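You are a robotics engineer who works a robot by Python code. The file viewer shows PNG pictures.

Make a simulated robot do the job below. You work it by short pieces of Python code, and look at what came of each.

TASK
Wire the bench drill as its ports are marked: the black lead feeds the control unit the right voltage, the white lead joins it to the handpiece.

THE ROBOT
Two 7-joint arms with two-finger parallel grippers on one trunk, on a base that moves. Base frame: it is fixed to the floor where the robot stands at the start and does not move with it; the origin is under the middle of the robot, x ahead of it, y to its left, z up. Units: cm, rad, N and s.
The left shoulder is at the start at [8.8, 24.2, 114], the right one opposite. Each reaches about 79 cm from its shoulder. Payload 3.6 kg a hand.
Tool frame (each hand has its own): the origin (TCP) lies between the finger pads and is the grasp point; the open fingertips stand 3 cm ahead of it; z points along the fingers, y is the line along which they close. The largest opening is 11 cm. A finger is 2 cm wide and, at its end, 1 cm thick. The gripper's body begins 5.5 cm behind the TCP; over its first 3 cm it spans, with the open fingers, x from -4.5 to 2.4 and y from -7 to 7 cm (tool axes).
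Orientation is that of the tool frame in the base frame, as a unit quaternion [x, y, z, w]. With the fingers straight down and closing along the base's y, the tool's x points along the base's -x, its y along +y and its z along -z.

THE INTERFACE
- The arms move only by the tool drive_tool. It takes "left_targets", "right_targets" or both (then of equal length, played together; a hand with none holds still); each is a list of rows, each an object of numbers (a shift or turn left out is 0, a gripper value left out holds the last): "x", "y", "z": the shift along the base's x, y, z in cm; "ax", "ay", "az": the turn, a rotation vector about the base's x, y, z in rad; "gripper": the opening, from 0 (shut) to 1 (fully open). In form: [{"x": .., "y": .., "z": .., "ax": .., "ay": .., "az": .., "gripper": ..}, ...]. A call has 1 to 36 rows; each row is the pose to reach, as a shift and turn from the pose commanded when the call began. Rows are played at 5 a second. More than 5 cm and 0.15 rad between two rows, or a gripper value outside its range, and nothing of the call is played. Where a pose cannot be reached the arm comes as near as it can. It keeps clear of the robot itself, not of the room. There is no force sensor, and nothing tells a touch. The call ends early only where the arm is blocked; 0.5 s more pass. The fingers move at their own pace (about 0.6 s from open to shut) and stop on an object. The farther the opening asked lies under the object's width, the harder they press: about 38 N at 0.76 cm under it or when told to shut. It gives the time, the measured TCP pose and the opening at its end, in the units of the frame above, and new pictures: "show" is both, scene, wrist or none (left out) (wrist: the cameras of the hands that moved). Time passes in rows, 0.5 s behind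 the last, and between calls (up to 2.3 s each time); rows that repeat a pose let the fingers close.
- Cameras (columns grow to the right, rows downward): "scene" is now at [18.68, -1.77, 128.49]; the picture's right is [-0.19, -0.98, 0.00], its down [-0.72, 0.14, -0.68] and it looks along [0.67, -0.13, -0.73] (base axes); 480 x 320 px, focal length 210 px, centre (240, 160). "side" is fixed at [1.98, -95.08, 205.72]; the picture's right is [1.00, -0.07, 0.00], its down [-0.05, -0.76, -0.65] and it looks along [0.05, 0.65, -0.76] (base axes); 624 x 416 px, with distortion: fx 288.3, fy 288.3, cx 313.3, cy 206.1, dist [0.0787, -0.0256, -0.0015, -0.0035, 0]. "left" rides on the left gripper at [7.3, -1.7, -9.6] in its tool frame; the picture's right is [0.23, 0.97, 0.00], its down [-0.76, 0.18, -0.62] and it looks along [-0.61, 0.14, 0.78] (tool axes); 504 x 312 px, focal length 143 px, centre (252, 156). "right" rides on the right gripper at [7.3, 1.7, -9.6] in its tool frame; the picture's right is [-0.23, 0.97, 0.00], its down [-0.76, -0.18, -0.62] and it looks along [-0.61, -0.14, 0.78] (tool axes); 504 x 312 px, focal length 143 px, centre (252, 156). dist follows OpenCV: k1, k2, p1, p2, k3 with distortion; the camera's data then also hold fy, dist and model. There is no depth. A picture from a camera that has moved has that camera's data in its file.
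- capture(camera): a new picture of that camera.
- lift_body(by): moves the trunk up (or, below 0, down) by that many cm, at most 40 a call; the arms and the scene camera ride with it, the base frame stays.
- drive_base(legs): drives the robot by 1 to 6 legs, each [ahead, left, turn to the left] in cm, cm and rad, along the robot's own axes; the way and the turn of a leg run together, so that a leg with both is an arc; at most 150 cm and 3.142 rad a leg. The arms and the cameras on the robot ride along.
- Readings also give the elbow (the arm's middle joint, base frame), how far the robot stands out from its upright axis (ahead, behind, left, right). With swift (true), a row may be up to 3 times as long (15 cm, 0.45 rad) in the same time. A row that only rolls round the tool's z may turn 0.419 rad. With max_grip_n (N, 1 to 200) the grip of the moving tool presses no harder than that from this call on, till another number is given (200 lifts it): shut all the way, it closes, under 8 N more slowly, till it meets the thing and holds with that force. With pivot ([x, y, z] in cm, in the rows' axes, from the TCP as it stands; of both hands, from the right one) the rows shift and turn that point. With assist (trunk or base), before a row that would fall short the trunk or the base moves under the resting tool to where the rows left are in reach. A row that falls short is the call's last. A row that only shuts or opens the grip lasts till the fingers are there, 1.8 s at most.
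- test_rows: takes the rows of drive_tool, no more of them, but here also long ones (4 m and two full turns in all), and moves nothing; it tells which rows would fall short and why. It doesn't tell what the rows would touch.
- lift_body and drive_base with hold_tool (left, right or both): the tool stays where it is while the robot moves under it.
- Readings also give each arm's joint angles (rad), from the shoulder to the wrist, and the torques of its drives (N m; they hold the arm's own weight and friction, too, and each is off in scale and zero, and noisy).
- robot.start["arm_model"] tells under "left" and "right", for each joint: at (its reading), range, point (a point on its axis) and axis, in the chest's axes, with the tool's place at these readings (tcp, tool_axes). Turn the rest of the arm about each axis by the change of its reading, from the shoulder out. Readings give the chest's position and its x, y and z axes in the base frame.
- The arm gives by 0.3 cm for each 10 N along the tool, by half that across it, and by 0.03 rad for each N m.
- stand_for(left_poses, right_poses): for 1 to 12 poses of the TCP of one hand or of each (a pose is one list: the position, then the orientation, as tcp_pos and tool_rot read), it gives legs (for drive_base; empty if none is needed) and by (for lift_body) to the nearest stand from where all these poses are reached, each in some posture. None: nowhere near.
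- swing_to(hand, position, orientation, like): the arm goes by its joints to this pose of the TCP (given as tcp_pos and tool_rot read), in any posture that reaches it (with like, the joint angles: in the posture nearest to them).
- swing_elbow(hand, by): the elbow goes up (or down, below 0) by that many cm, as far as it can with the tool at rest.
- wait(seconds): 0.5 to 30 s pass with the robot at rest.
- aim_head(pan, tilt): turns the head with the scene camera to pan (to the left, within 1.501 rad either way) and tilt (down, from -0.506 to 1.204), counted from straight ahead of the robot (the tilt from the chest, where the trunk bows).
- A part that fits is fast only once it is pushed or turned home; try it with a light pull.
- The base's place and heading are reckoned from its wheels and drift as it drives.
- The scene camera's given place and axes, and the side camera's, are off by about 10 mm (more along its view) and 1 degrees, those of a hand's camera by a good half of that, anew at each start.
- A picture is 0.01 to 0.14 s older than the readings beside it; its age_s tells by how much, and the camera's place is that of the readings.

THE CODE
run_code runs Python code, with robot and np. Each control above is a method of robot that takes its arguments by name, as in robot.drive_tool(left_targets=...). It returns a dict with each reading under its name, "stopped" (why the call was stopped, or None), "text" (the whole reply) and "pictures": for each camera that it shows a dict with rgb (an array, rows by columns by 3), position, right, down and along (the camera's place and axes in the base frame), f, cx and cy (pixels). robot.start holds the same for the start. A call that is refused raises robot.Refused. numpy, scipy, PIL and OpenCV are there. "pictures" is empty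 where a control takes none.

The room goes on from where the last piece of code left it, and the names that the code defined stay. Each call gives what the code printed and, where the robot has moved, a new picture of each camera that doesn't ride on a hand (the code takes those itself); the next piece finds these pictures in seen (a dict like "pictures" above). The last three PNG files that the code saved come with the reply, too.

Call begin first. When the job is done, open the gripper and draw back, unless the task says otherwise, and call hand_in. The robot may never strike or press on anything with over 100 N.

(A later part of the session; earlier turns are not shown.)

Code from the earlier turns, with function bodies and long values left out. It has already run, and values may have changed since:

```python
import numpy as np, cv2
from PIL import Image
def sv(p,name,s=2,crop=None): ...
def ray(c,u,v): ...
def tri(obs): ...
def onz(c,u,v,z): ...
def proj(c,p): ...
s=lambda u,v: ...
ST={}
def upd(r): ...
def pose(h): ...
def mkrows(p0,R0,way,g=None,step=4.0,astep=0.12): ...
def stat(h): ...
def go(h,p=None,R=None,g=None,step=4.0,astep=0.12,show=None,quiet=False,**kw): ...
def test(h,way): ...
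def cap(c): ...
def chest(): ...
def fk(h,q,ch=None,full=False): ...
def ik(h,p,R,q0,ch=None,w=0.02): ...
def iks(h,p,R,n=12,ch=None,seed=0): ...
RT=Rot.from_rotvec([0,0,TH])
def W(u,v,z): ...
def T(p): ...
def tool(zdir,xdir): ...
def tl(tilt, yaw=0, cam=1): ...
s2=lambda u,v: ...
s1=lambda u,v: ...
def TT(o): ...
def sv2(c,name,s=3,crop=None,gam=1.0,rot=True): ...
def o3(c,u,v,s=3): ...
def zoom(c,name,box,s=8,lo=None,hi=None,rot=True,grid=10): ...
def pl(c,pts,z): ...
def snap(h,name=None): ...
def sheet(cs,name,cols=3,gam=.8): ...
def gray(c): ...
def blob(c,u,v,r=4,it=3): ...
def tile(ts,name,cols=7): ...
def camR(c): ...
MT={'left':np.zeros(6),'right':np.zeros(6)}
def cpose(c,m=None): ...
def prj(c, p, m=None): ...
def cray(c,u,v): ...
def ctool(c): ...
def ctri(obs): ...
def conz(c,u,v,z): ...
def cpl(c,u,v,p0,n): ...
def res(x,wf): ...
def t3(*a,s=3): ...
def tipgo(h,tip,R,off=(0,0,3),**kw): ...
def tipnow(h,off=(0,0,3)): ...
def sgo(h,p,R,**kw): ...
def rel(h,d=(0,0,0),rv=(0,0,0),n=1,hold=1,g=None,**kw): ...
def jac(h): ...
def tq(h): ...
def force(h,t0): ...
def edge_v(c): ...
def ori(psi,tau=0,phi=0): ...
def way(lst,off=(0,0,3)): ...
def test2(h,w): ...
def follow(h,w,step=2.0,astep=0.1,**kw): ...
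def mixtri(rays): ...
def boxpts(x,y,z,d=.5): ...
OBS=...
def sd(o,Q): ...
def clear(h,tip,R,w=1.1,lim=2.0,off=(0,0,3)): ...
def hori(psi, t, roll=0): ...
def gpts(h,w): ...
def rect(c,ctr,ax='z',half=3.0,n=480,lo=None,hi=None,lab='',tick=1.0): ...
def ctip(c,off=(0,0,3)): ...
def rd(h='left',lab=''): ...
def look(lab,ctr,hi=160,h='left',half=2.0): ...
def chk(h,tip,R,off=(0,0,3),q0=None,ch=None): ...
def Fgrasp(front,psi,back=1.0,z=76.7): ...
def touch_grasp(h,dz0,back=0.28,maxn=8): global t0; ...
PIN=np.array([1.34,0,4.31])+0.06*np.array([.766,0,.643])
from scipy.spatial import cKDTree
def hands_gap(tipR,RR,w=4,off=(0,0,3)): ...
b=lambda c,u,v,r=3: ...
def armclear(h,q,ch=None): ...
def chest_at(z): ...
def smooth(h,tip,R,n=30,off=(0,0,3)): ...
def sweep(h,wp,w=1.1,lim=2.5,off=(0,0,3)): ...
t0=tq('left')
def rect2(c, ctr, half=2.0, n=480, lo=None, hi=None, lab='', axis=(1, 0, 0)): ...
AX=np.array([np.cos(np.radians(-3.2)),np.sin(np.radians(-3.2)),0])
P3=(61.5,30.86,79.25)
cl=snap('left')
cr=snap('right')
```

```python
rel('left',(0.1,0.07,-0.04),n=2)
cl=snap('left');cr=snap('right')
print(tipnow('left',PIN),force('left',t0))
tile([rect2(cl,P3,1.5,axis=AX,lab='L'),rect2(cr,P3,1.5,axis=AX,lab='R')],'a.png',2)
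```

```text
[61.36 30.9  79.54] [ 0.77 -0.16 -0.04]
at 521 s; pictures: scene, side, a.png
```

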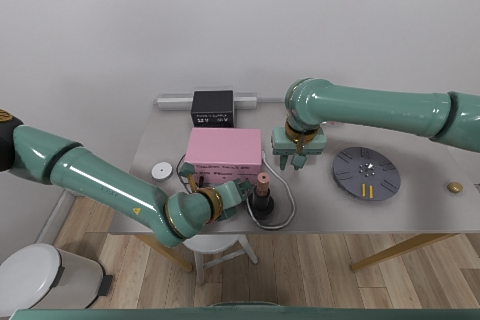

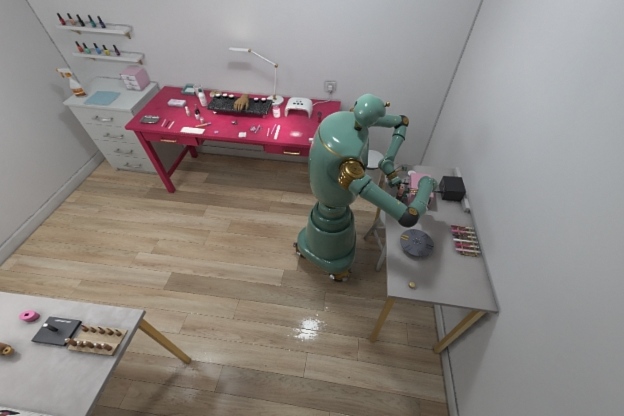

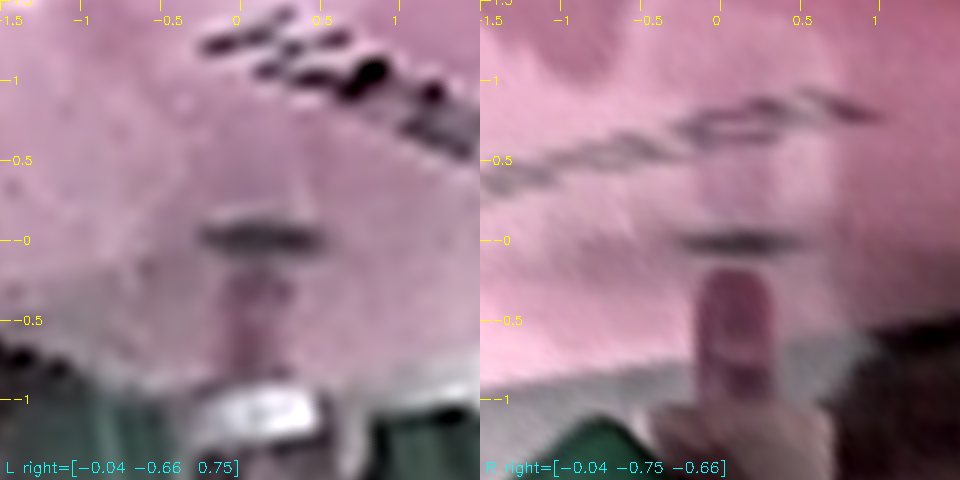

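```python
ts=[]
for i in range(4):
    rel('left',tuple(0.15*AX),n=1)
    cl=snap('left');cr=snap('right');f=force('left',t0)
    print(i,tipnow('left',PIN),f)
    ts+=[rect2(cl,P3,1.5,360,axis=AX,lab='L'),rect2(cr,P3,1.5,360,axis=AX,lab='R')]
    if abs(f[0])>5: break
tile(ts,'a.png',4)
```

```text
0 [61.47 30.84 79.5 ] [ 1.28 -0.81 -0.32]
1 [61.75 30.9  79.35] [ 2.83  0.91 -1.98]
2 [61.72 30.81 79.41] [ 4.26 -1.28 -2.44]
3 [61.8  30.81 79.46] [ 5.21  1.03 -2.23]
at 523 s; pictures: scene, side, a.png
```

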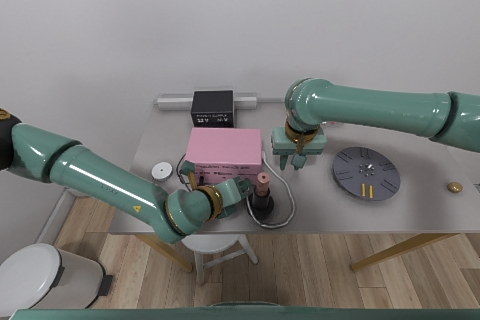

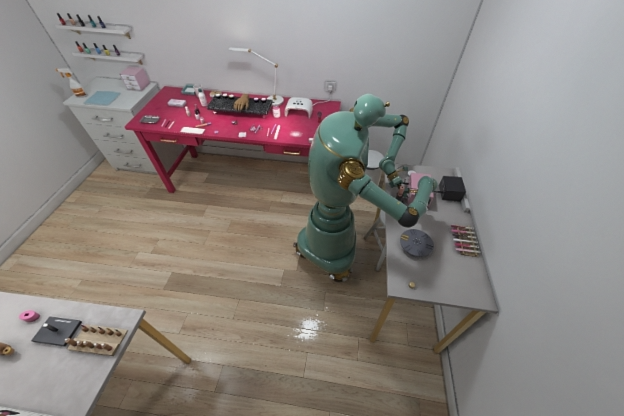

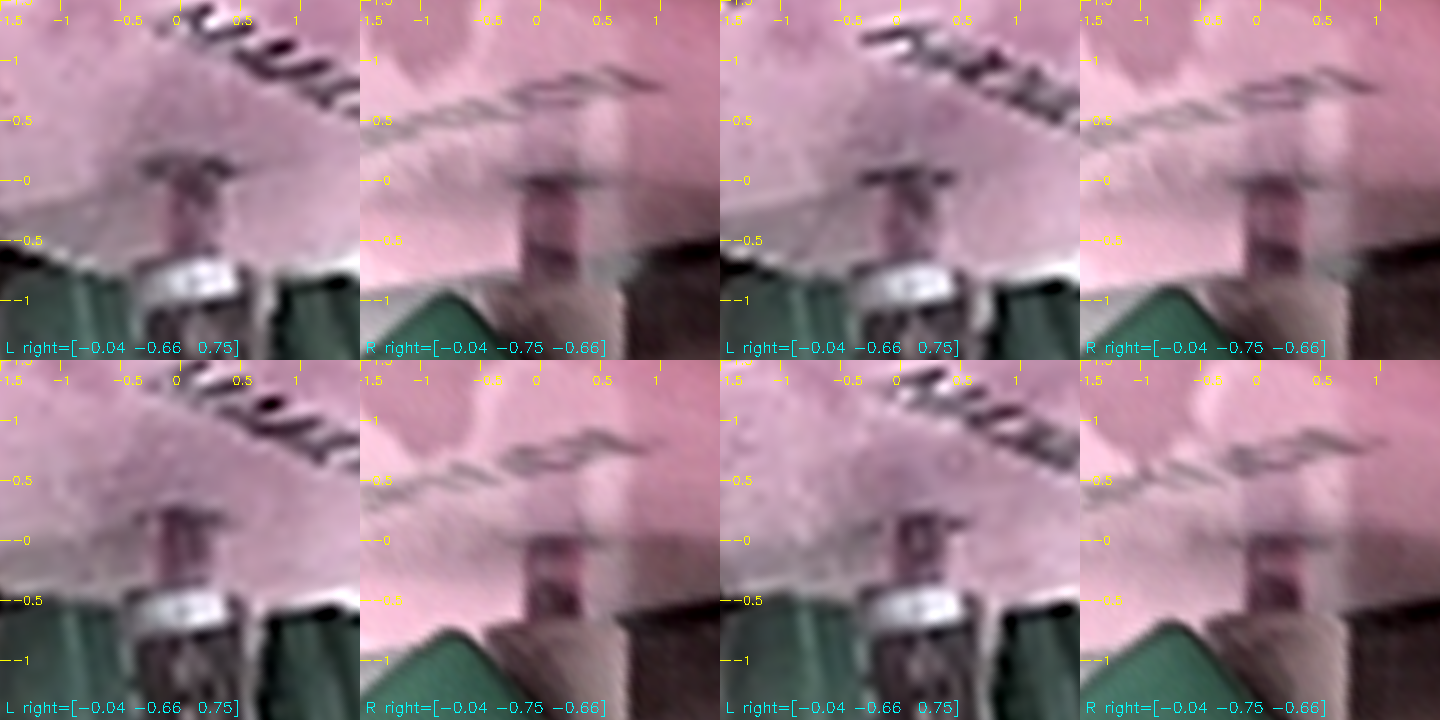

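```python
print(tipnow('right'))
for tip in [(68.5,37,86.6),(69,34,86.6),(70,33,86.6),(70,35,86.6)]:
    for R in [ori(255,18,75),ori(270,10,90),ori(270,0,0)]:
        print(tip,clear('right',tip,R,4,2.5),hands_gap(tip,R)); chk('right',tip,R)
print(OBS.keys())
pl_,Rl=pose('left')
for k,G in gpts('left',1.1).items():
    Q=RT.inv().apply(pl_+Rl.apply(G));print(k,Q.min(0).round(1),Q.max(0).round(1))
```

```text
[64.28 19.45 80.05]
(68.5, 37, 86.6) [(0.34, 'fing', 'pink')] 5.4
(68.5, 37, 86.6) [ 1.44  0.19 -1.33  1.49  1.76 -1.68  0.44] 0.0 0.0 elbow [ 54.79   4.24 104.42]
(68.5, 37, 86.6) [(0.48, 'fing', 'pink')] 5.5
(68.5, 37, 86.6) [ 1.46  0.07 -1.31  1.33  1.89 -1.89  0.22] 0.0 0.0 elbow [ 55.13   7.69 105.04]
(68.5, 37, 86.6) [(0.65, 'fing', 'pink')] 5.2
(68.5, 37, 86.6) [ 1.51 -0.04 -1.36  1.2   1.95 -2.06  0.32] 0.0 0.0 elbow [ 55.25  11.34 106.47]
(69, 34, 86.6) [(0.34, 'fing', 'pink')] 7.6
(69, 34, 86.6) [ 1.43  0.27 -1.31  1.54  1.78 -1.69  0.41] 0.0 0.0 elbow [ 54.35   1.72 104.21]
(69, 34, 86.6) [(0.48, 'fing', 'pink')] 7.8
(69, 34, 86.6) [ 1.45  0.16 -1.29  1.39  1.9  -1.91  0.2 ] 0.0 0.0 elbow [ 54.97   5.09 104.77]
(69, 34, 86.6) [(0.65, 'fing', 'pink')] 7.4
(69, 34, 86.6) [ 1.5   0.05 -1.35  1.28  1.96 -2.08  0.31] 0.0 0.0 elbow [ 55.42   8.54 106.18]
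(70, 33, 86.6) [(0.34, 'fing', 'pink')] 8.4
(70, 33, 86.6) [ 1.42  0.28 -1.3   1.51  1.79 -1.69  0.36] 0.0 0.0 elbow [ 54.27   1.28 104.25]
(70, 33, 86.6) [(0.48, 'fing', 'pink')] 8.5
(70, 33, 86.6) [ 1.45  0.17 -1.28  1.36  1.91 -1.91  0.16] 0.0 0.0 elbow [ 54.96   4.67 104.85]
(70, 33, 86.6) [(0.65, 'fing', 'pink')] 8.4
(70, 33, 86.6) [ 1.5   0.06 -1.34  1.26  1.96 -2.08  0.27] 0.0 0.0 elbow [ 55.45   8.07 106.26]
(70, 35, 86.6) [(0.34, 'fing', 'pink')] 7.7
(70, 35, 86.6) [ 1.44  0.22 -1.31  1.47  1.78 -1.68  0.37] 0.0 0.0 elbow [ 54.64   3.06 104.42]
(70, 35, 86.6) [(0.48, 'fing', 'pink')] 7.9
(70, 35, 86.6) [ 1.46  0.11 -1.29  1.31  1.89 -1.89  0.17] 0.0 0.0 elbow [ 55.14   6.53 105.09]
(70, 35, 86.6) [(0.65, 'fing', 'pink')] 7.4
(70, 35, 86.6) [ 1.51 -0.   -1.35  1.19  1.95 -2.06  0.26] 0.0 0.0 elbow [ 55.4   10.08 106.51]
dict_keys(['pink', 'psu', 'table', 'trunk', 'wall', 'hp', 'tube', 'stand', 'disc', 'carousel', 'bplug'])
fing [53.8 29.5 78.1] [60.7 37.8 86.5]
body [46.9 30.8 79.6] [57.  44.3 92.9]
wrist [40.5 35.5 84.4] [54.5 49.3 98.2]
cam [56.  40.4 87.2] [60.3 46.3 93.1]
at 523 s; pictures: none, as the robot has not moved
```

```python
Rh=ori(255,18,75)
wp=[((64.4,18.5,93),ori(180)),((68.5,22,95),ori(220,8,75)),((68.5,33.5,92),Rh),((68.5,33.5,87.3),Rh)]
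sweep('right',wp,4,3.0)
for tp,R in wp: print(hands_gap(tp,R))
```

```text
(64.4, 18.5, 93) [ 1.77  0.59 -1.54  1.84  2.23 -1.96  1.88] 0.0 {}
(68.5, 22, 95) [ 1.64  0.51 -1.31  1.68  2.18 -2.02  1.12] 0.0 {}
(68.5, 33.5, 92) [ 1.45  0.26 -1.18  1.6   1.89 -1.9   0.53] 0.0 {}
(68.5, 33.5, 87.3) [ 1.34  0.26 -1.17  1.58  1.77 -1.84  0.46] 0.0 {('fing', 'pink'): 1.04}
13.7
14.3
8.2
7.6
at 523 s; pictures: none, as the robot has not moved
```

```python
follow('right',way(wp[:1]),2.5,0.1)
rel('right',g=0.36,hold=2)
follow('right',way(wp[1:3]),2.5,0.1)
smooth('right',wp[3][0],Rh,12)
rel('right',(0,0,-0.4),n=3)
tR=tq('right');print(tipnow('right'),force('left',t0))
for i in range(14):
    rel('right',(0,0,-0.15));f=force('right',tR);print(i,tipnow('right'),f,force('left',t0))
    if abs(f[2])>19: break
c=snap('right');sv2(c,'r.png',2)
```

```text
1 every row is in reach
right [64.5  18.74 92.93] 2.63 [1.752, 0.588, -1.527, 1.838, 2.215, -1.96, 1.888]
2 every row is in reach
right [68.47 33.3  91.94] 3.91 [1.442, 0.264, -1.175, 1.607, 1.899, -1.906, 0.532]
1 every row is in reach
right [68.39 33.64 87.34] 3.91 [1.325, 0.251, -1.166, 1.585, 1.766, -1.852, 0.466]
[68.38 33.84 86.9 ] [ 5.32 -0.37 -2.7 ]
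0 [68.37 33.62 86.82] [-0.08 -1.84  0.71] [ 4.31  1.26 -1.56]
1 [68.32 33.62 86.51] [ 2.07  0.56 -0.18] [ 4.65  0.99 -1.69]
2 [68.49 33.53 86.46] [ 3.02  1.96 -0.85] [ 4.82  0.5  -2.04]
3 [68.22 33.81 86.33] [ 4.22  0.8  -0.47] [ 5.    0.17 -2.49]
4 [68.26 33.79 86.33] [ 0.62 -1.83 -2.57] [ 4.93 -0.54 -2.69]
5 [68.27 33.79 86.32] [ 2.66 -0.76 -5.57] [ 3.92  0.5  -1.72]
6 [68.28 33.78 86.32] [ 3.79 -1.18 -9.82] [ 4.14 -0.51 -2.3 ]
7 [68.27 33.79 86.32] [  0.67  -0.62 -14.77] [ 3.58  0.83 -1.49]
8 [68.27 33.78 86.32] [  3.72  -0.67 -17.33] [ 2.36  1.43 -0.56]
9 [68.27 33.79 86.32] [  6.06   0.97 -22.55] [ 3.16 -0.41 -1.71]
at 539 s; pictures: scene, side, r.png
```

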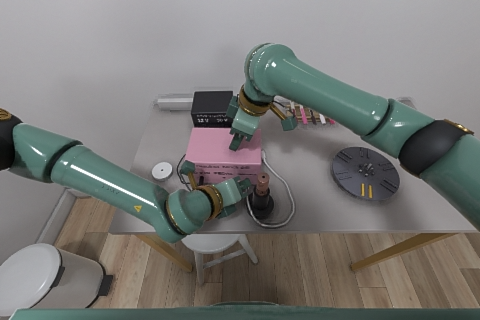

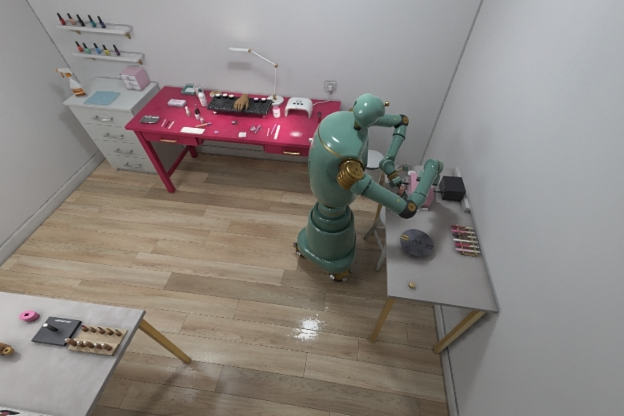

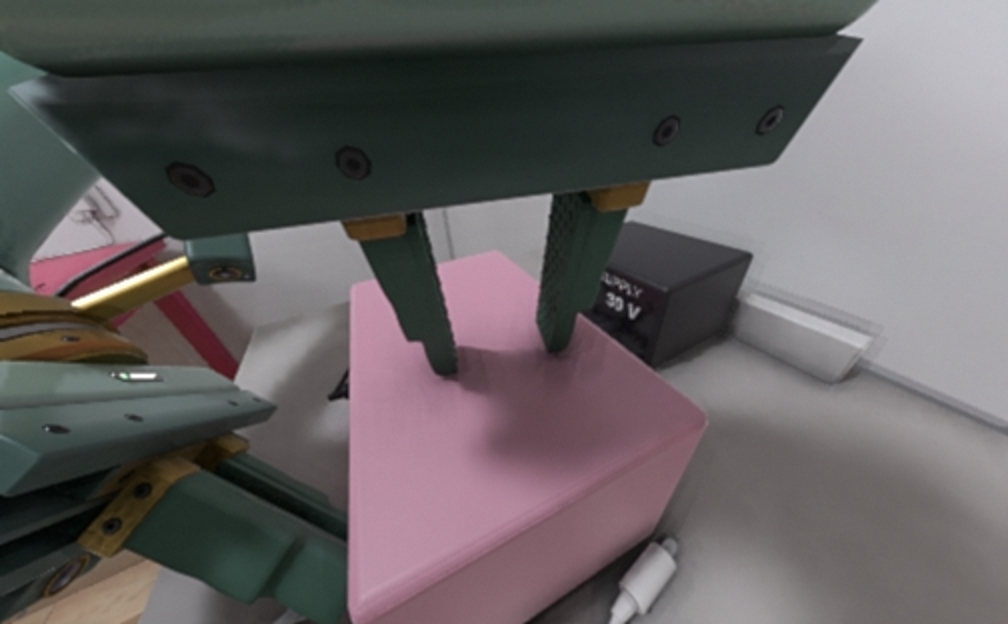

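```python
ts=[];cum=0
for i in range(14):
    rel('left',tuple(0.15*AX),n=1);cum+=.15
    cl=snap('left');f=force('left',t0)
    print(i,round(cum,2),tipnow('left',PIN),f,tipnow('right'),ST['left_opening'])
    ts+=[rect2(cl,P3,1.5,300,axis=AX,lab=f'{i}')]
    if abs(f[0])>22: break
tile(ts,'a.png',5)
```

```text
0 0.15 [61.84 30.82 79.46] [ 4.65 -0.15 -0.61] [68.27 33.78 86.32] 1.06
1 0.3 [61.9  30.88 79.43] [ 6.77 -0.11 -0.99] [68.27 33.78 86.32] 1.06
2 0.45 [61.92 30.98 79.42] [ 7.93 -1.41 -1.53] [68.27 33.78 86.32] 1.06
3 0.6 [61.96 30.98 79.42] [10.39 -0.54 -1.07] [68.27 33.78 86.32] 1.06
4 0.75 [62.08 30.72 79.43] [13.4  -1.93 -1.92] [68.27 33.79 86.32] 1.06
5 0.9 [62.41 30.8  79.49] [11.33 -3.45 -2.17] [68.27 33.79 86.32] 1.06
6 1.05 [62.42 30.84 79.39] [11.45 -2.45 -1.38] [68.27 33.78 86.32] 1.06
7 1.2 [62.42 30.84 79.39] [13.08 -1.8  -0.88] [68.27 33.79 86.32] 1.06
8 1.35 [62.42 30.84 79.39] [16.96 -6.8  -3.85] [68.27 33.78 86.32] 1.06
9 1.5 [62.42 30.83 79.39] [19.3  -4.16 -1.72] [68.28 33.79 86.32] 1.06
10 1.65 [62.42 30.83 79.38] [21.29 -4.51 -1.91] [68.28 33.78 86.32] 1.06
11 1.8 [62.62 30.62 79.52] [24.21 -4.51 -2.86] [68.45 33.53 86.34] 1.06
at 546 s; pictures: scene, side, a.png
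```

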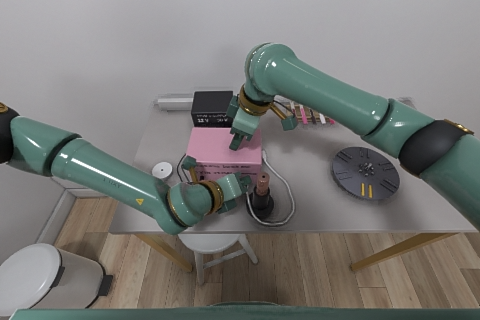

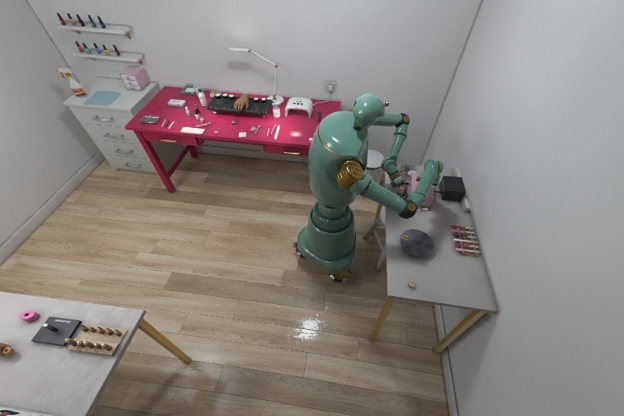

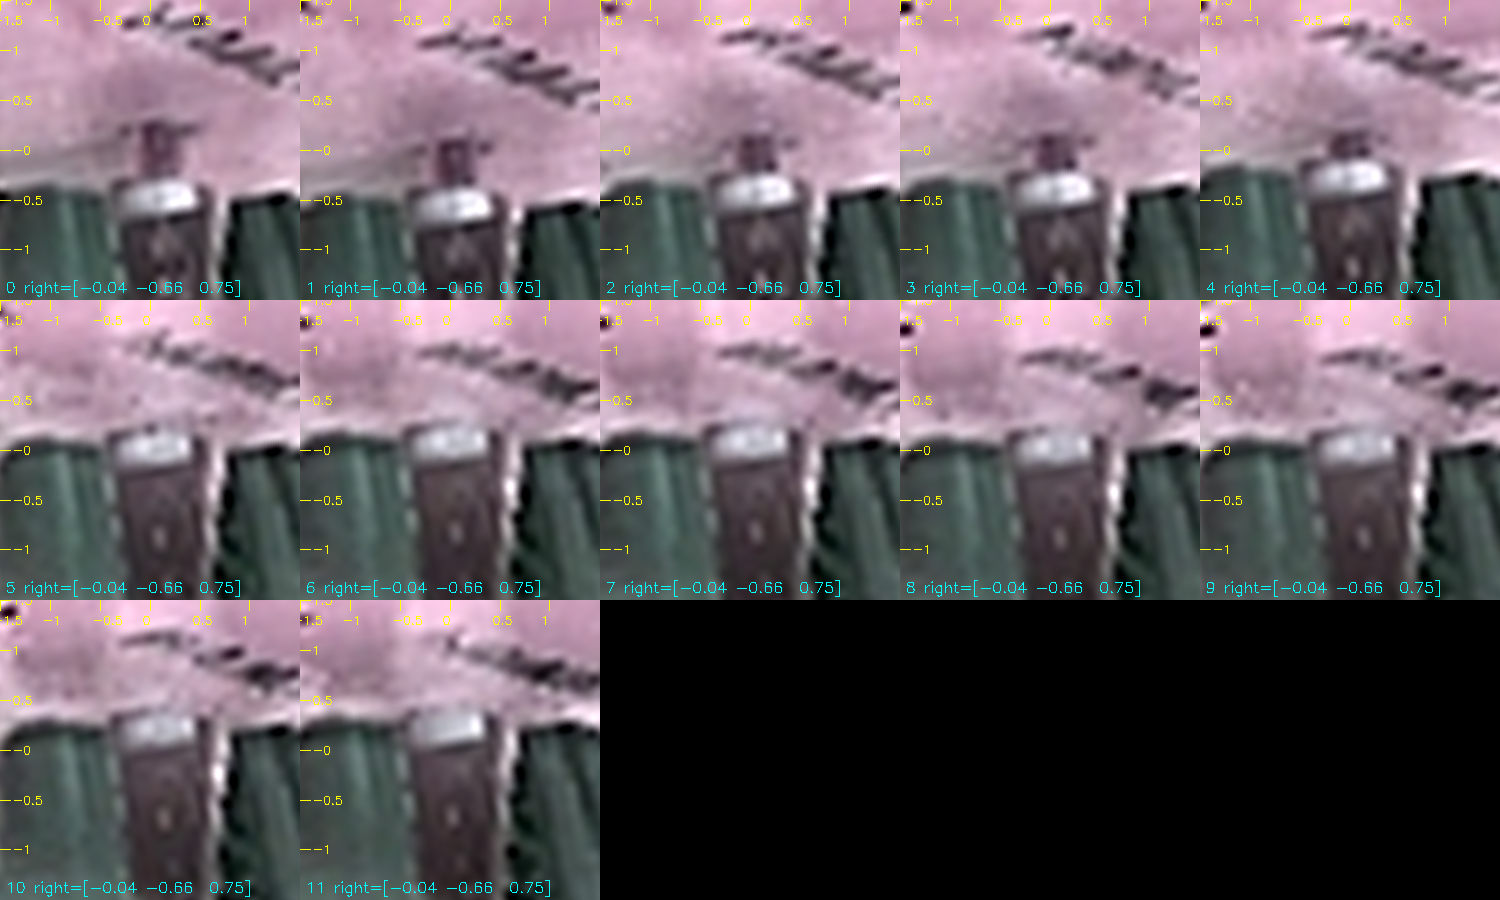

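```python
ts=[]
rel('left',tuple(-0.9*AX),n=4);cl=snap('left');print(tipnow('left',PIN),force('left',t0));ts+=[rect2(cl,P3,1.5,300,axis=AX,lab='u')]
for i in range(6):
    rel('left',tuple(-0.12*AX),n=1)
    cl=snap('left');f=force('left',t0)
    print(i,tipnow('left',PIN),f,tipnow('right'),ST['left_opening'])
    ts+=[rect2(cl,P3,1.5,300,axis=AX,lab=f'{i}')]
    if f[0]<-3.5: break
tile(ts,'a.png',4)
```

```text
[62.62 30.64 79.52] [ 6.83 -2.42 -0.17]
0 [62.63 30.64 79.52] [1.22 2.24 2.31] [68.45 33.53 86.34] 1.06
1 [62.66 30.71 79.4 ] [-0.44  2.18 -0.34] [68.45 33.54 86.34] 1.06
2 [62.65 30.72 79.38] [-2.    1.01  1.25] [68.45 33.54 86.34] 1.06
3 [62.66 30.72 79.4 ] [-3.59  0.7   0.32] [68.45 33.54 86.34] 1.06
at 549 s; pictures: scene, side, a.png
```

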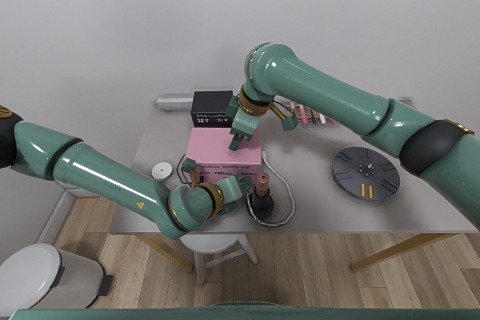

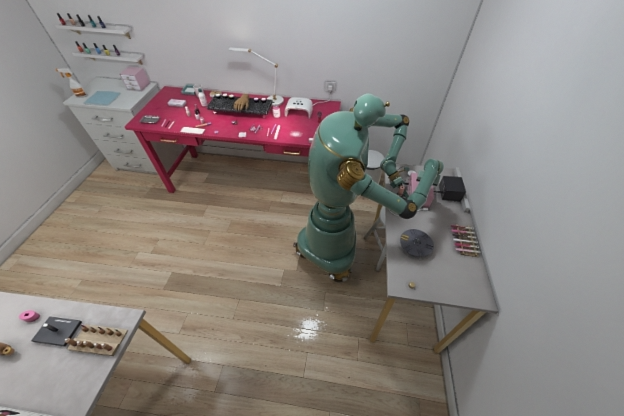

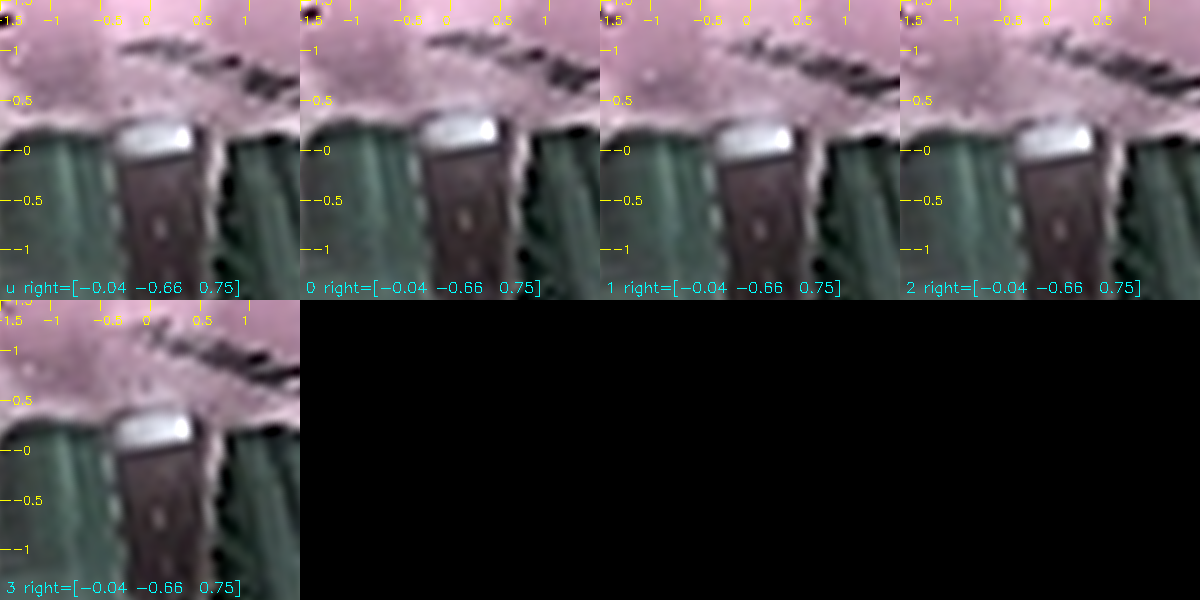

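```python
rel('left',tuple(0.24*AX),n=2);print(force('left',t0))
pl_,Rl=pose('left');zt=T(Rl.apply([0,0,1]));yt=T(Rl.apply([0,1,0]));print(zt,yt)
tp=tipnow('left');print(tp)
for d in (0,1,2,4,6):
    print(d,clear('left',tp-zt*d,Rl,2.0,2.5))
sweep('left',[(tuple(np.round(tp-zt*3,1)),Rl),(tuple(np.round(tp-zt*5+[0,0,3],1)),Rl),(tuple(np.round(tp-zt*5+[0,1,9],1)),Rl)],2.0,2.5)
```

```text
[-3.51  3.38  2.66]
[ 0.61 -0.55 -0.57] [-0.04 -0.74  0.67]
[60.74 30.92 79.5 ]
0 [(-0.11, 'fing', 'pink'), (1.57, 'cam', 'pink'), (1.58, 'fing', 'table'), (1.72, 'fing', 'tube'), (2.24, 'body', 'hp'), (2.38, 'fing', 'hp')]
1 [(0.5, 'fing', 'pink'), (1.72, 'fing', 'tube'), (2.15, 'fing', 'table'), (2.39, 'fing', 'hp'), (2.4, 'cam', 'pink')]
2 [(1.11, 'fing', 'pink'), (1.75, 'fing', 'tube'), (2.41, 'fing', 'hp')]
4 [(2.28, 'fing', 'tube'), (2.33, 'fing', 'pink')]
6 []
(np.float64(58.9), np.float64(32.6), np.float64(81.2)) [ 1.56  0.55 -2.19  2.28  0.18 -1.24 -0.13] 0.0 {('fing', 'pink'): 0.26, ('fing', 'tube'): 1.73, ('fing', 'table'): 1.92, ('cam', 'pink'): 2.07, ('fing', 'hp'): 2.39}
(np.float64(57.7), np.float64(33.7), np.float64(85.4)) [ 1.64  0.61 -2.16  2.42  0.29 -1.3  -0.16] 0.0 {('fing', 'pink'): 1.97, ('fing', 'tube'): 2.11}
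(np.float64(57.7), np.float64(34.7), np.float64(91.4)) [ 1.77  0.69 -2.05  2.49  0.5  -1.22 -0.29] 1.4 {}
at 549 s; pictures: scene, side
```

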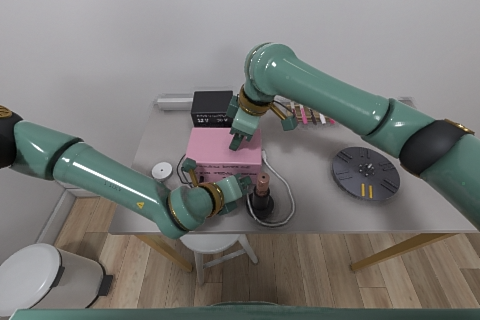

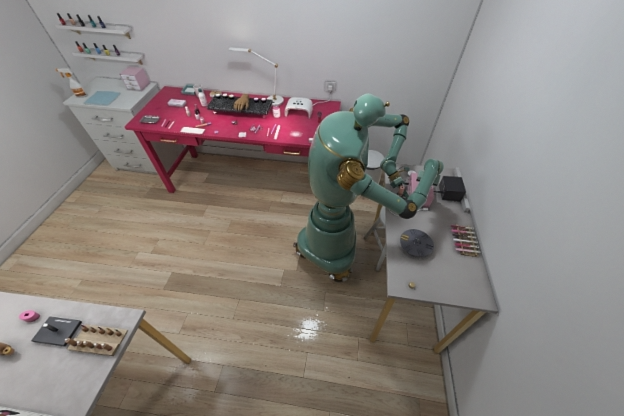

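```python
rel('left',tuple(0.1*AX),n=1);print(force('left',t0))
rel('left',g=0.19,hold=3);print(ST['left_opening'],tipnow('left'),force('left',t0))
rel('left',tuple(-zt*1.5),n=4);c1=snap('left');print(tipnow('left'),force('left',t0))
rel('left',tuple(-zt*2.0),n=4);c2=snap('left');print(tipnow('left'),force('left',t0))
sv2(c1,'a.png',2);sv2(c2,'b.png',2)
```

```text
[-1.03  2.53  4.16]
2.06 [60.69 30.94 79.6 ] [ 1.81 -3.12 -2.41]
[59.83 31.75 80.34] [ 1.07 -2.6  -1.84]
[58.64 32.88 81.51] [ 1.08 -0.84 -1.34]
at 554 s; pictures: scene, side, a.png, b.png
```

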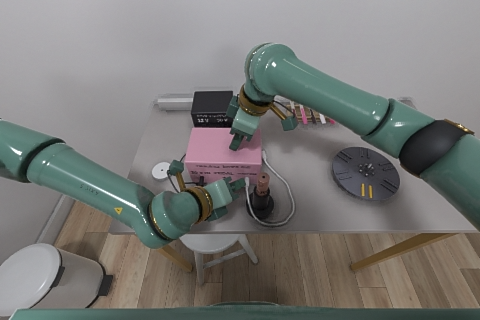

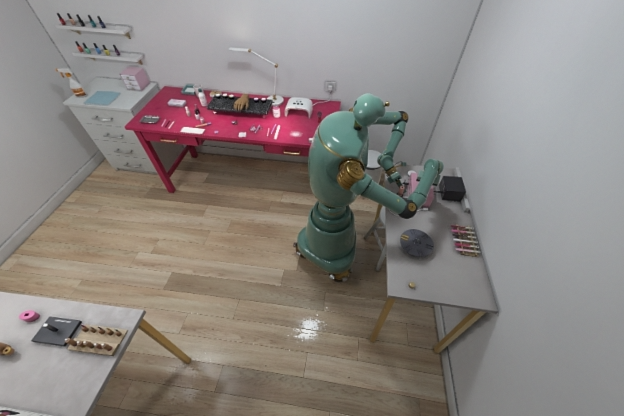

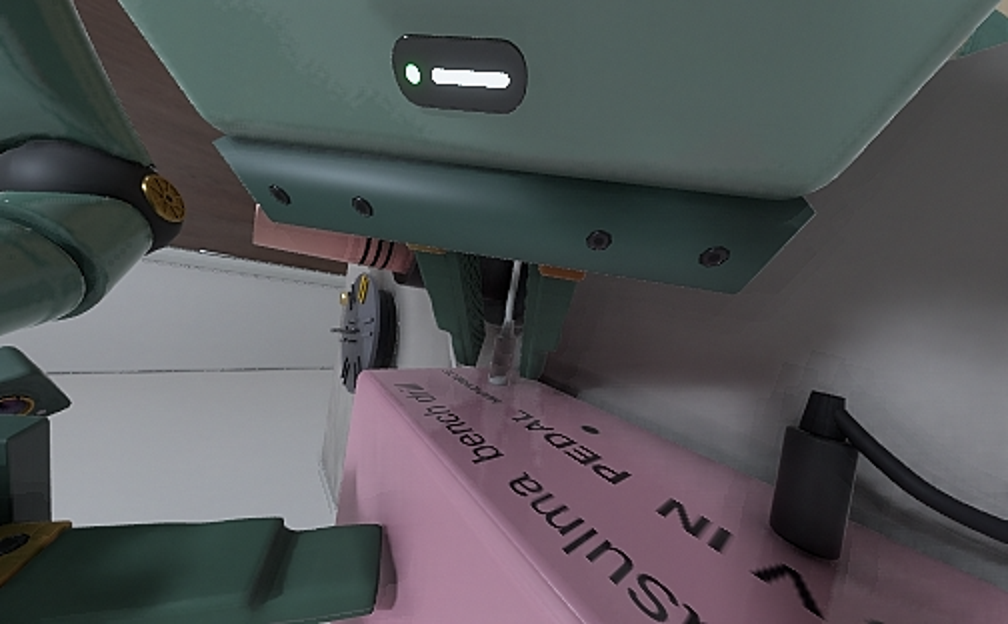

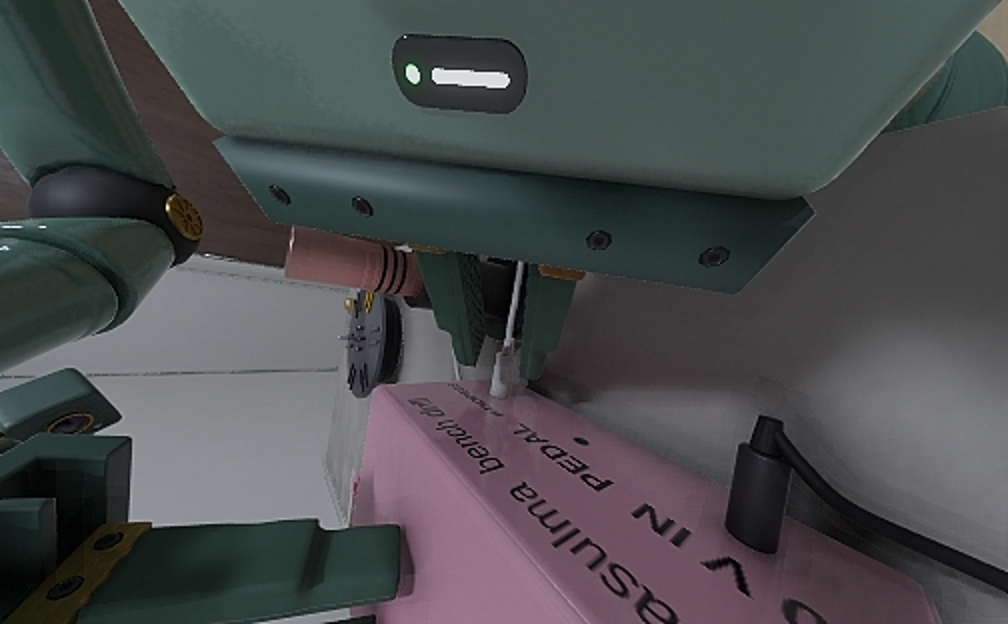

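```python
rel('right',(0,0,1.5),n=5)
follow('right',way([((68.5,33.5,93),Rh),((68.5,20,95),ori(220,8,75))]),2.5,0.1)
wpl=[((57.8,34,84),Rl),((58.5,36,89),hori(-3,35,35)),((61,40,94),hori(-3,25,20)),((64,42,97),hori(-3,15,0))]
sweep('left',wpl,2.0,3.0)
```

```text
2 every row is in reach
right [68.69 20.05 94.87] 3.92 [1.625, 0.56, -1.293, 1.709, 2.183, -2.025, 1.1]
(57.8, 34, 84) [ 1.61  0.61 -2.18  2.4   0.25 -1.29 -0.15] 0.0 {('fing', 'pink'): 2.0, ('fing', 'tube'): 2.36, ('fing', 'hp'): 3.0}
(58.5, 36, 89) [ 1.93  0.64 -2.19  2.49  0.59 -1.16 -0.32] 0.0 {('fing', 'pink'): 2.4}
(61, 40, 94) [ 2.42  0.58 -2.32  2.37  1.29 -0.8  -0.91] 0.0 {}
(64, 42, 97) [ 2.52  0.38 -2.28  2.06  2.09 -1.07 -1.46] 0.0 {}
at 559 s; pictures: scene, side
```

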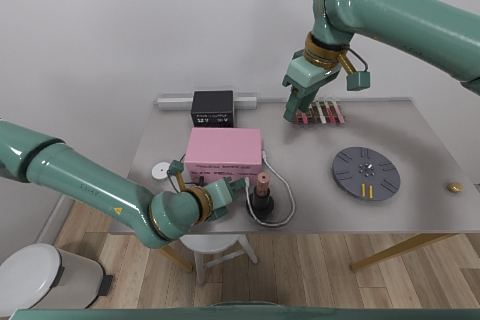

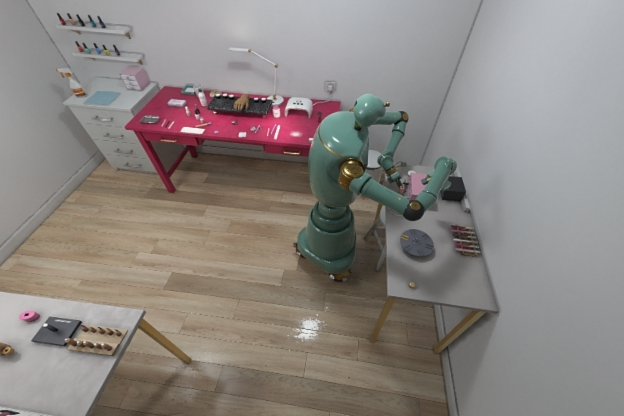

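```python
follow('left',way(wpl[:3]),2.0,0.08)
H=np.array([55.2,27.7,90.28])
print([ (j['range']) for j in robot.start['arm_model']['right']['joints']] if 'joints' in robot.start['arm_model']['right'] else robot.start['arm_model']['right'])
q=np.array(ST['right_joint angles'])
for az in (120,105,90,75,60,45,30,15,0):
    R=ori(az+180,50,az);print(az,T(R.apply([0.766,0,0.643])),end=' ')
    q=chk('right',tuple(H),R,PIN,q)
print(OBS)
```

```text
3 every row is in reach
left [60.76 39.94 93.76] 2.06 [2.306, 0.658, -2.22, 2.382, 1.306, -0.916, -0.934]
{'at': [2.01882, 1.15803, -1.43676, 1.87728, 2.71451, -2.42147, 1.68599], 'range': [[-1.15192, 2.96706], [-0.40143, 2.56563], [-2.56563, 2.56563], [0.03491, 2.51327], [-2.86234, 2.86234], [-2.86234, 2.86234], [-3.00197, 3.00197]], 'point': [[1.94, -17.35, 0.02], [1.93, -24.16, 0.02], [5.32, -32.73, 1.65], [15.43, -51.58, 6.95], [22.77, -47.73, 11.92], [34.83, -34.9, 20.49], [35.88, -34.9, 15.09]], 'axis': [[0.0, -1.0, 0.0001], [0.4337, -0.0001, -0.9011], [0.3614, -0.916, 0.1741], [-0.54, -0.0535, 0.8399], [0.6157, 0.6553, 0.4376], [0.9394, 0.0997, -0.328], [0.1897, -0.001, -0.9818]], 'slides': [False, False, False, False, False, False, False], 'tcp': [38.44, -34.92, 1.83], 'tool_axes': [[-0.9818, -0.0007, -0.1897], [-0.0005, 1.0, -0.0011], [0.1897, -0.001, -0.9818]]}
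120 [-0.  0. -1.] (np.float64(55.2), np.float64(27.7), np.float64(90.28)) [ 0.88  0.47 -0.65  1.9   2.39 -2.07 -0.27] 0.0 0.0 elbow [45.08 -5.09 93.51]
105 [-0.  0. -1.] (np.float64(55.2), np.float64(27.7), np.float64(90.28)) [ 0.74  0.5  -0.54  2.08  2.16 -1.92 -0.12] 0.0 0.0 elbow [41.92 -6.16 91.46]
90 [-0.  0. -1.] (np.float64(55.2), np.float64(27.7), np.float64(90.28)) [ 0.61  0.5  -0.47  2.25  1.91 -1.83  0.07] 0.0 0.0 elbow [38.9  -6.44 89.65]
75 [ 0.  0. -1.] (np.float64(55.2), np.float64(27.7), np.float64(90.28)) [ 0.5   0.47 -0.44  2.41  1.64 -1.8   0.31] 0.0 0.0 elbow [36.26 -5.69 87.94]
60 [ 0.  0. -1.] (np.float64(55.2), np.float64(27.7), np.float64(90.28)) [ 0.45  0.42 -0.49  2.49  1.38 -1.84  0.56] 0.76 0.026 elbow [34.93 -4.01 86.65]
45 [ 0.  0. -1.] (np.float64(55.2), np.float64(27.7), np.float64(90.28)) [ 0.49  0.36 -0.64  2.49  1.15 -1.94  0.87] 2.75 0.071 elbow [36.21 -2.03 86.39]
30 [ 0.  0. -1.] (np.float64(55.2), np.float64(27.7), np.float64(90.28)) [ 0.4   0.1  -0.77  2.49  0.79 -2.27  1.12] 3.35 0.071 elbow [33.57  6.4  83.95]
15 [ 0.  0. -1.] (np.float64(55.2), np.float64(27.7), np.float64(90.28)) [ 0.28 -0.04 -0.91  2.49  0.37 -2.34  1.22] 1.77 0.055 elbow [29.64 10.97 83.29]
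0 [ 0.  0. -1.] (np.float64(55.2), np.float64(27.7), np.float64(90.28)) [ 0.23 -0.11 -0.99  2.47  0.15 -2.41  1.38] 0.0 0.0 elbow [27.9  13.32 83.44]
{'pink': ('b', (61.5, 74.4), (26.9, 46), (76, 85.95)), 'psu': ('b', (81.8, 92.5), (34.7, 47.5), (76, 84.2)), 'table': ('b', (48.6, 96), (-31, 64.5), (73, 76.1)), 'trunk': ('b', (92.55, 96), (24.5, 63), (76, 80.3)), 'wall': ('b', (95.0, 110), (-100, 150), (0, 250)), 'hp': ('c', 55.2, 27.7, 1.25, 76, 90.3), 'tube': ('c', 55.2, 27.65, 1.95, 76, 84.2), 'stand': ('c', 55.2, 27.65, 3.5, 76, 77.75), 'disc': ('c', 65.8, 54.7, 3.0, 76, 77.5), 'carousel': ('c', 66, -1, 10, 76, 83), 'bplug': ('b', (58.3, 62.3), (42.1, 46), (78.6, 79.9))}
at 562 s; pictures: scene, side
```

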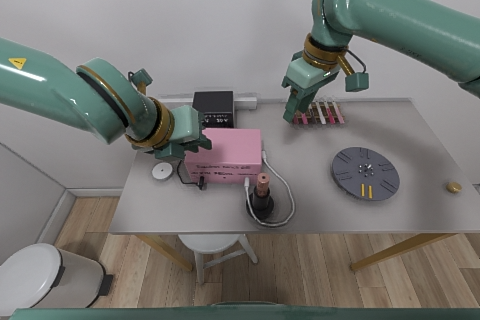

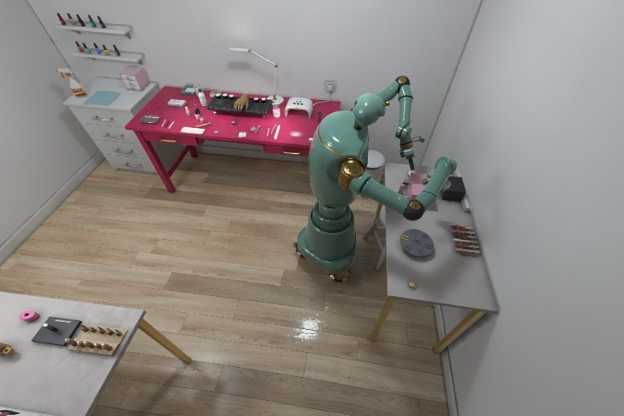

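```python
print(MT)
rng=np.random.default_rng(0)
RF=ori(295,50,115)
BR=np.vstack(list(gpts('right',1.1).values()));BR=T(W(*H)-RF.apply(PIN)+RF.apply(BR)) if False else RT.inv().apply(W(*(H+[0,0,1]))-RF.apply(PIN)+RF.apply(BR))
kd=cKDTree(BR)
camL=np.array([7.3,-1.7,-9.6]);axL=np.array([[0.23,0.97,0],[-0.76,0.18,-0.62],[-0.61,0.14,0.78]])
GL=np.vstack(list(gpts('left',2.0).values()))
res=[]
for it in range(6000):
    psi=rng.uniform(-90,120);tau=rng.uniform(0,80);phi=rng.uniform(180,400);R=ori(psi,tau,phi)
    az=np.radians(rng.uniform(15,45));e=np.radians(rng.uniform(12,32));d=rng.uniform(9,17)
    C=H+d*np.array([np.cos(az)*np.cos(e),np.sin(az)*np.cos(e),np.sin(e)])
    p=W(*C)-R.apply(camL)
    x=axL@R.inv().apply(W(*(H-C)))
    if x[2]<=0: continue
    px=252-143*x[0]/x[2];py=156-143*x[1]/x[2]
    if not(50<px<454 and 175<py<285): continue
    if abs(px-252)<60 and py<215: continue
    Q=RT.inv().apply(p+R.apply(GL[::3]))
    dm=min(sd(o,Q).min() for n,o in OBS.items())
    if dm<2.5: continue
    g=kd.query(Q)[0].min()
    if g<4: continue
    res.append((x[2],psi,tau,phi,C,np.degrees(az),np.degrees(e),d,px,py,dm,g))
print(len(res))
res.sort(key=lambda r:r[0])
q0=np.array(ST['left_joint angles']);cand=[]
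for r in res[:40]:
    R=ori(*r[1:4]);p=W(*r[4])-R.apply(camL);q,e,a=ik('left',p,R,q0)
    if e<0.1:
        cand.append((r,q));print(len(cand)-1,np.round([r[0],*r[1:4]],1),np.round(r[5:],1),T(p+R.apply([0,0,3])),q,armclear('left',q))
```

```text
{'left': array([-0.09,  0.22,  0.12,  0.01, -0.01,  0.  ]), 'right': array([-0.25, -0.63,  1.49, -0.  ,  0.  ,  0.  ])}
67
0 [  5.3 -60.1  15.5 183.3] [ 35.6  31.8   9.7  65.2 268.7   4.4   4.3] [53.63 37.82 84.54] [ 1.86  0.39 -1.95  1.91  2.24 -1.45 -2.35] []
1 [  5.7 -47.2  10.2 277.1] [ 44.7  31.4   9.2  75.5 200.7   3.3   4.3] [54.87 35.14 81.79] [ 1.99  0.32 -2.18  2.09  1.68 -0.96 -1.94] []
2 [  6.7 -66.7  44.1 188.5] [ 19.3  18.1   9.4 155.4 255.4   2.8   4. ] [51.48 35.53 86.6 ] [ 1.6   0.35 -1.73  1.57  2.76 -1.86 -2.55] []
3 [  6.9 -52.8  31.  193.8] [ 36.8  13.8  12.2  65.1 244.1   3.1   5.5] [53.2  38.16 84.68] [ 1.7   0.46 -1.84  1.75  2.5  -1.6  -2.41] []
4 [  7.  -67.1  30.9 223.8] [ 42.7  28.3  11.1 138.1 284.6   3.1   5.4] [53.18 35.78 84.2 ] [ 1.63  0.58 -1.78  1.9   2.25 -1.3  -2.77] []
5 [  7.2 -52.6  24.1 199.6] [ 35.   26.3  11.  112.2 239.5   4.7   4.6] [53.   36.54 85.24] [ 1.77  0.44 -1.87  1.86  2.35 -1.46 -2.34] []
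6 [  7.8 -46.3  17.7 218.6] [ 43.4  23.7  12.6  82.5 221.6   3.7   5.3] [54.39 37.39 84.07] [ 1.83  0.5  -1.96  1.96  2.14 -1.26 -2.25] []
7 [  7.8 -49.7  13.7 198.4] [ 45.   30.4  14.2  62.2 254.4   3.7   6.9] [55.11 39.9  86.23] [ 1.92  0.49 -1.97  1.97  2.23 -1.4  -2.25] []
8 [  7.9 -66.1  76.6 216.6] [ 28.2  30.6   9.6 304.1 242.    3.4   4.3] [48.18 30.31 92.3 ] [ 1.96  0.24 -2.44  1.64 -0.14  1.42 -1.42] []
9 [  7.9 -69.   77.2 218.7] [ 32.2  24.6   9.4 285.9 243.7   2.9   4.8] [48.31 30.51 90.85] [ 1.91  0.26 -2.44  1.63 -0.14  1.39 -1.51] [(4.8, 'fore', 'pink')]
10 [  8.  -40.7  58.4 230.5] [ 42.7  18.6   9.3 220.7 233.2   3.8   4.1] [48.69 29.44 87.96] [ 1.33  0.6  -1.53  1.89  2.46 -1.19 -2.56] []
11 [  8.1 -50.8  37.3 198.1] [ 32.9  30.9  11.2 170.4 265.8   5.9   5.1] [50.92 35.41 88.58] [ 1.7   0.44 -1.76  1.78  2.63 -1.62 -2.33] []
12 [  8.5 -34.8  74.5 218.8] [ 38.5  17.2  11.  257.1 272.    4.7   4.4] [49.11 31.1  93.72] [ 1.12  0.49 -1.16  1.68  2.84 -1.75 -2.16] []
13 [  8.5 -27.5  59.1 217.6] [ 43.2  23.6  11.  223.8 268.1   5.4   4.2] [48.5  31.23 92.18] [ 1.49  0.55 -1.57  1.81  2.75 -1.44 -2.17] []
14 [  8.6 -62.6  68.5 226.6] [ 40.3  20.5  10.2 247.6 247.6   2.9   5.6] [49.25 30.71 88.5 ] [ 1.98  0.28 -2.5   1.74 -0.    1.1  -1.46] [(5.6, 'fore', 'pink')]
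15 [  8.7 -68.4  26.5 181.6] [ 16.5  30.1  12.3 138.3 243.4   2.7   4.5] [55.95 36.74 87.01] [ 1.76  0.34 -1.8   1.64  2.55 -1.77 -2.56] []
16 [  8.7 -56.7  46.6 197.5] [ 23.2  25.   11.1 194.4 252.8   4.7   4.6] [51.38 34.42 88.97] [ 1.6   0.4  -1.68  1.62  2.79 -1.78 -2.44] []
17 [  8.9 -58.6  65.7 221.2] [ 30.1  21.   10.1 245.7 232.    3.    4.3] [49.62 30.37 89.1 ] [ 1.26  0.52 -1.42  1.69  2.72 -1.52 -2.79] []
18 [  8.9 -42.2  53.1 203.2] [ 33.8  23.4  11.8 198.7 268.8   5.8   5.4] [50.1  34.14 91.08] [ 1.54  0.46 -1.59  1.67  2.84 -1.76 -2.21] []
19 [  9.  -56.   28.3 237.9] [ 42.3  31.3  12.  154.2 236.2   4.    5.5] [54.05 34.52 84.78] [ 1.71  0.58 -1.85  1.98  2.1  -1.12 -2.55] []
20 [  9.1 -31.2  30.3 207.3] [ 45.   13.7  13.2 109.2 198.4   4.1   4.3] [52.16 36.53 85.17] [ 1.74  0.5  -1.87  1.86  2.41 -1.39 -2.09] []
21 [  9.3 -33.8  12.4 193.1] [ 42.9  27.5  14.   96.  187.9   4.2   4.3] [54.77 38.2  85.77] [ 1.95  0.41 -2.01  1.95  2.22 -1.35 -1.94] []
22 [  9.3 -21.2  46.7 202.7] [ 44.9  25.1  12.7 168.6 256.2   5.9   5. ] [49.33 34.11 91.7 ] [ 1.72  0.46 -1.75  1.78  2.8  -1.59 -1.89] []
23 [  9.4 -47.7  36.1 188.9] [ 32.5  22.8  13.9 129.7 249.1   5.3   5.7] [53.54 37.87 88.68] [ 1.76  0.41 -1.81  1.67  2.72 -1.77 -2.27] []
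24 [  9.6 -58.5  48.9 227.1] [ 40.6  27.4  11.8 210.3 249.2   3.6   6.1] [51.36 32.83 87.2 ] [ 1.44  0.61 -1.58  1.85  2.46 -1.32 -2.78] []
25 [  9.7 -73.9  45.6 200.4] [ 17.8  28.8  12.1 205.9 251.    4.2   5. ] [53.56 34.46 88.11] [ 1.55  0.4  -1.61  1.55  2.75 -1.83 -2.76] []
26 [  9.7 -47.2  28.8 185.5] [ 30.8  30.9  13.8 138.8 243.6   5.7   5.4] [53.86 37.47 89.11] [ 1.83  0.39 -1.84  1.74  2.62 -1.7  -2.21] []
27 [ 10.  -58.6  51.4 201.2] [ 24.8  29.3  12.9 221.  266.3   5.5   5.6] [52.   34.59 91.03] [ 1.48  0.43 -1.48  1.59  2.84 -1.94 -2.38] []
28 [ 10.  -51.7  40.7 215.3] [ 35.7  15.3  13.6 148.3 232.7   2.6   5.7] [53.68 35.55 85.68] [ 1.56  0.54 -1.69  1.73  2.53 -1.5  -2.58] []
29 [ 10.2 -31.5  40.7 191.2] [ 37.5  26.9  14.2 153.7 250.1   6.4   5.6] [51.63 36.48 91.39] [ 1.8   0.41 -1.81  1.7   2.83 -1.75 -1.99] []
30 [ 10.3 -39.9  42.8 191.2] [ 32.3  19.8  14.1 150.4 240.3   5.9   5.4] [52.88 36.83 89.84] [ 1.72  0.4  -1.77  1.6   2.84 -1.83 -2.15] []
31 [ 10.4 -36.7  54.2 209.4] [ 40.3  16.5  13.7 183.1 258.4   5.2   6. ] [51.09 35.13 90.49] [ 1.56  0.53 -1.64  1.68  2.84 -1.66 -2.28] []
32 [ 10.4 -38.1  39.  210. ] [ 39.   31.7  13.3 189.8 251.8   5.2   5.4] [51.18 34.51 90.21] [ 1.71  0.51 -1.73  1.84  2.6  -1.5  -2.2 ] []
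at 562 s; pictures: none, as the robot has not moved
```

```python
smooth('right',(70,19.5,88),ori(200),20)
c=snap('right','B0');sv2(c,'r.png',2)
Image.fromarray(rect(c,(64,22,76.4),'z',12,800,tick=2)).save('a.png')
cs=cap('scene');sv(np.asarray(cs['rgb']),'s.png',5,(220,130,340,240))
```

```text
1 every row is in reach
right [69.88 19.34 88.02] 3.92 [1.576, 0.48, -1.424, 1.585, 2.059, -1.991, 1.386]
at 566 s; pictures: scene, side, r.png, a.png, s.png
```

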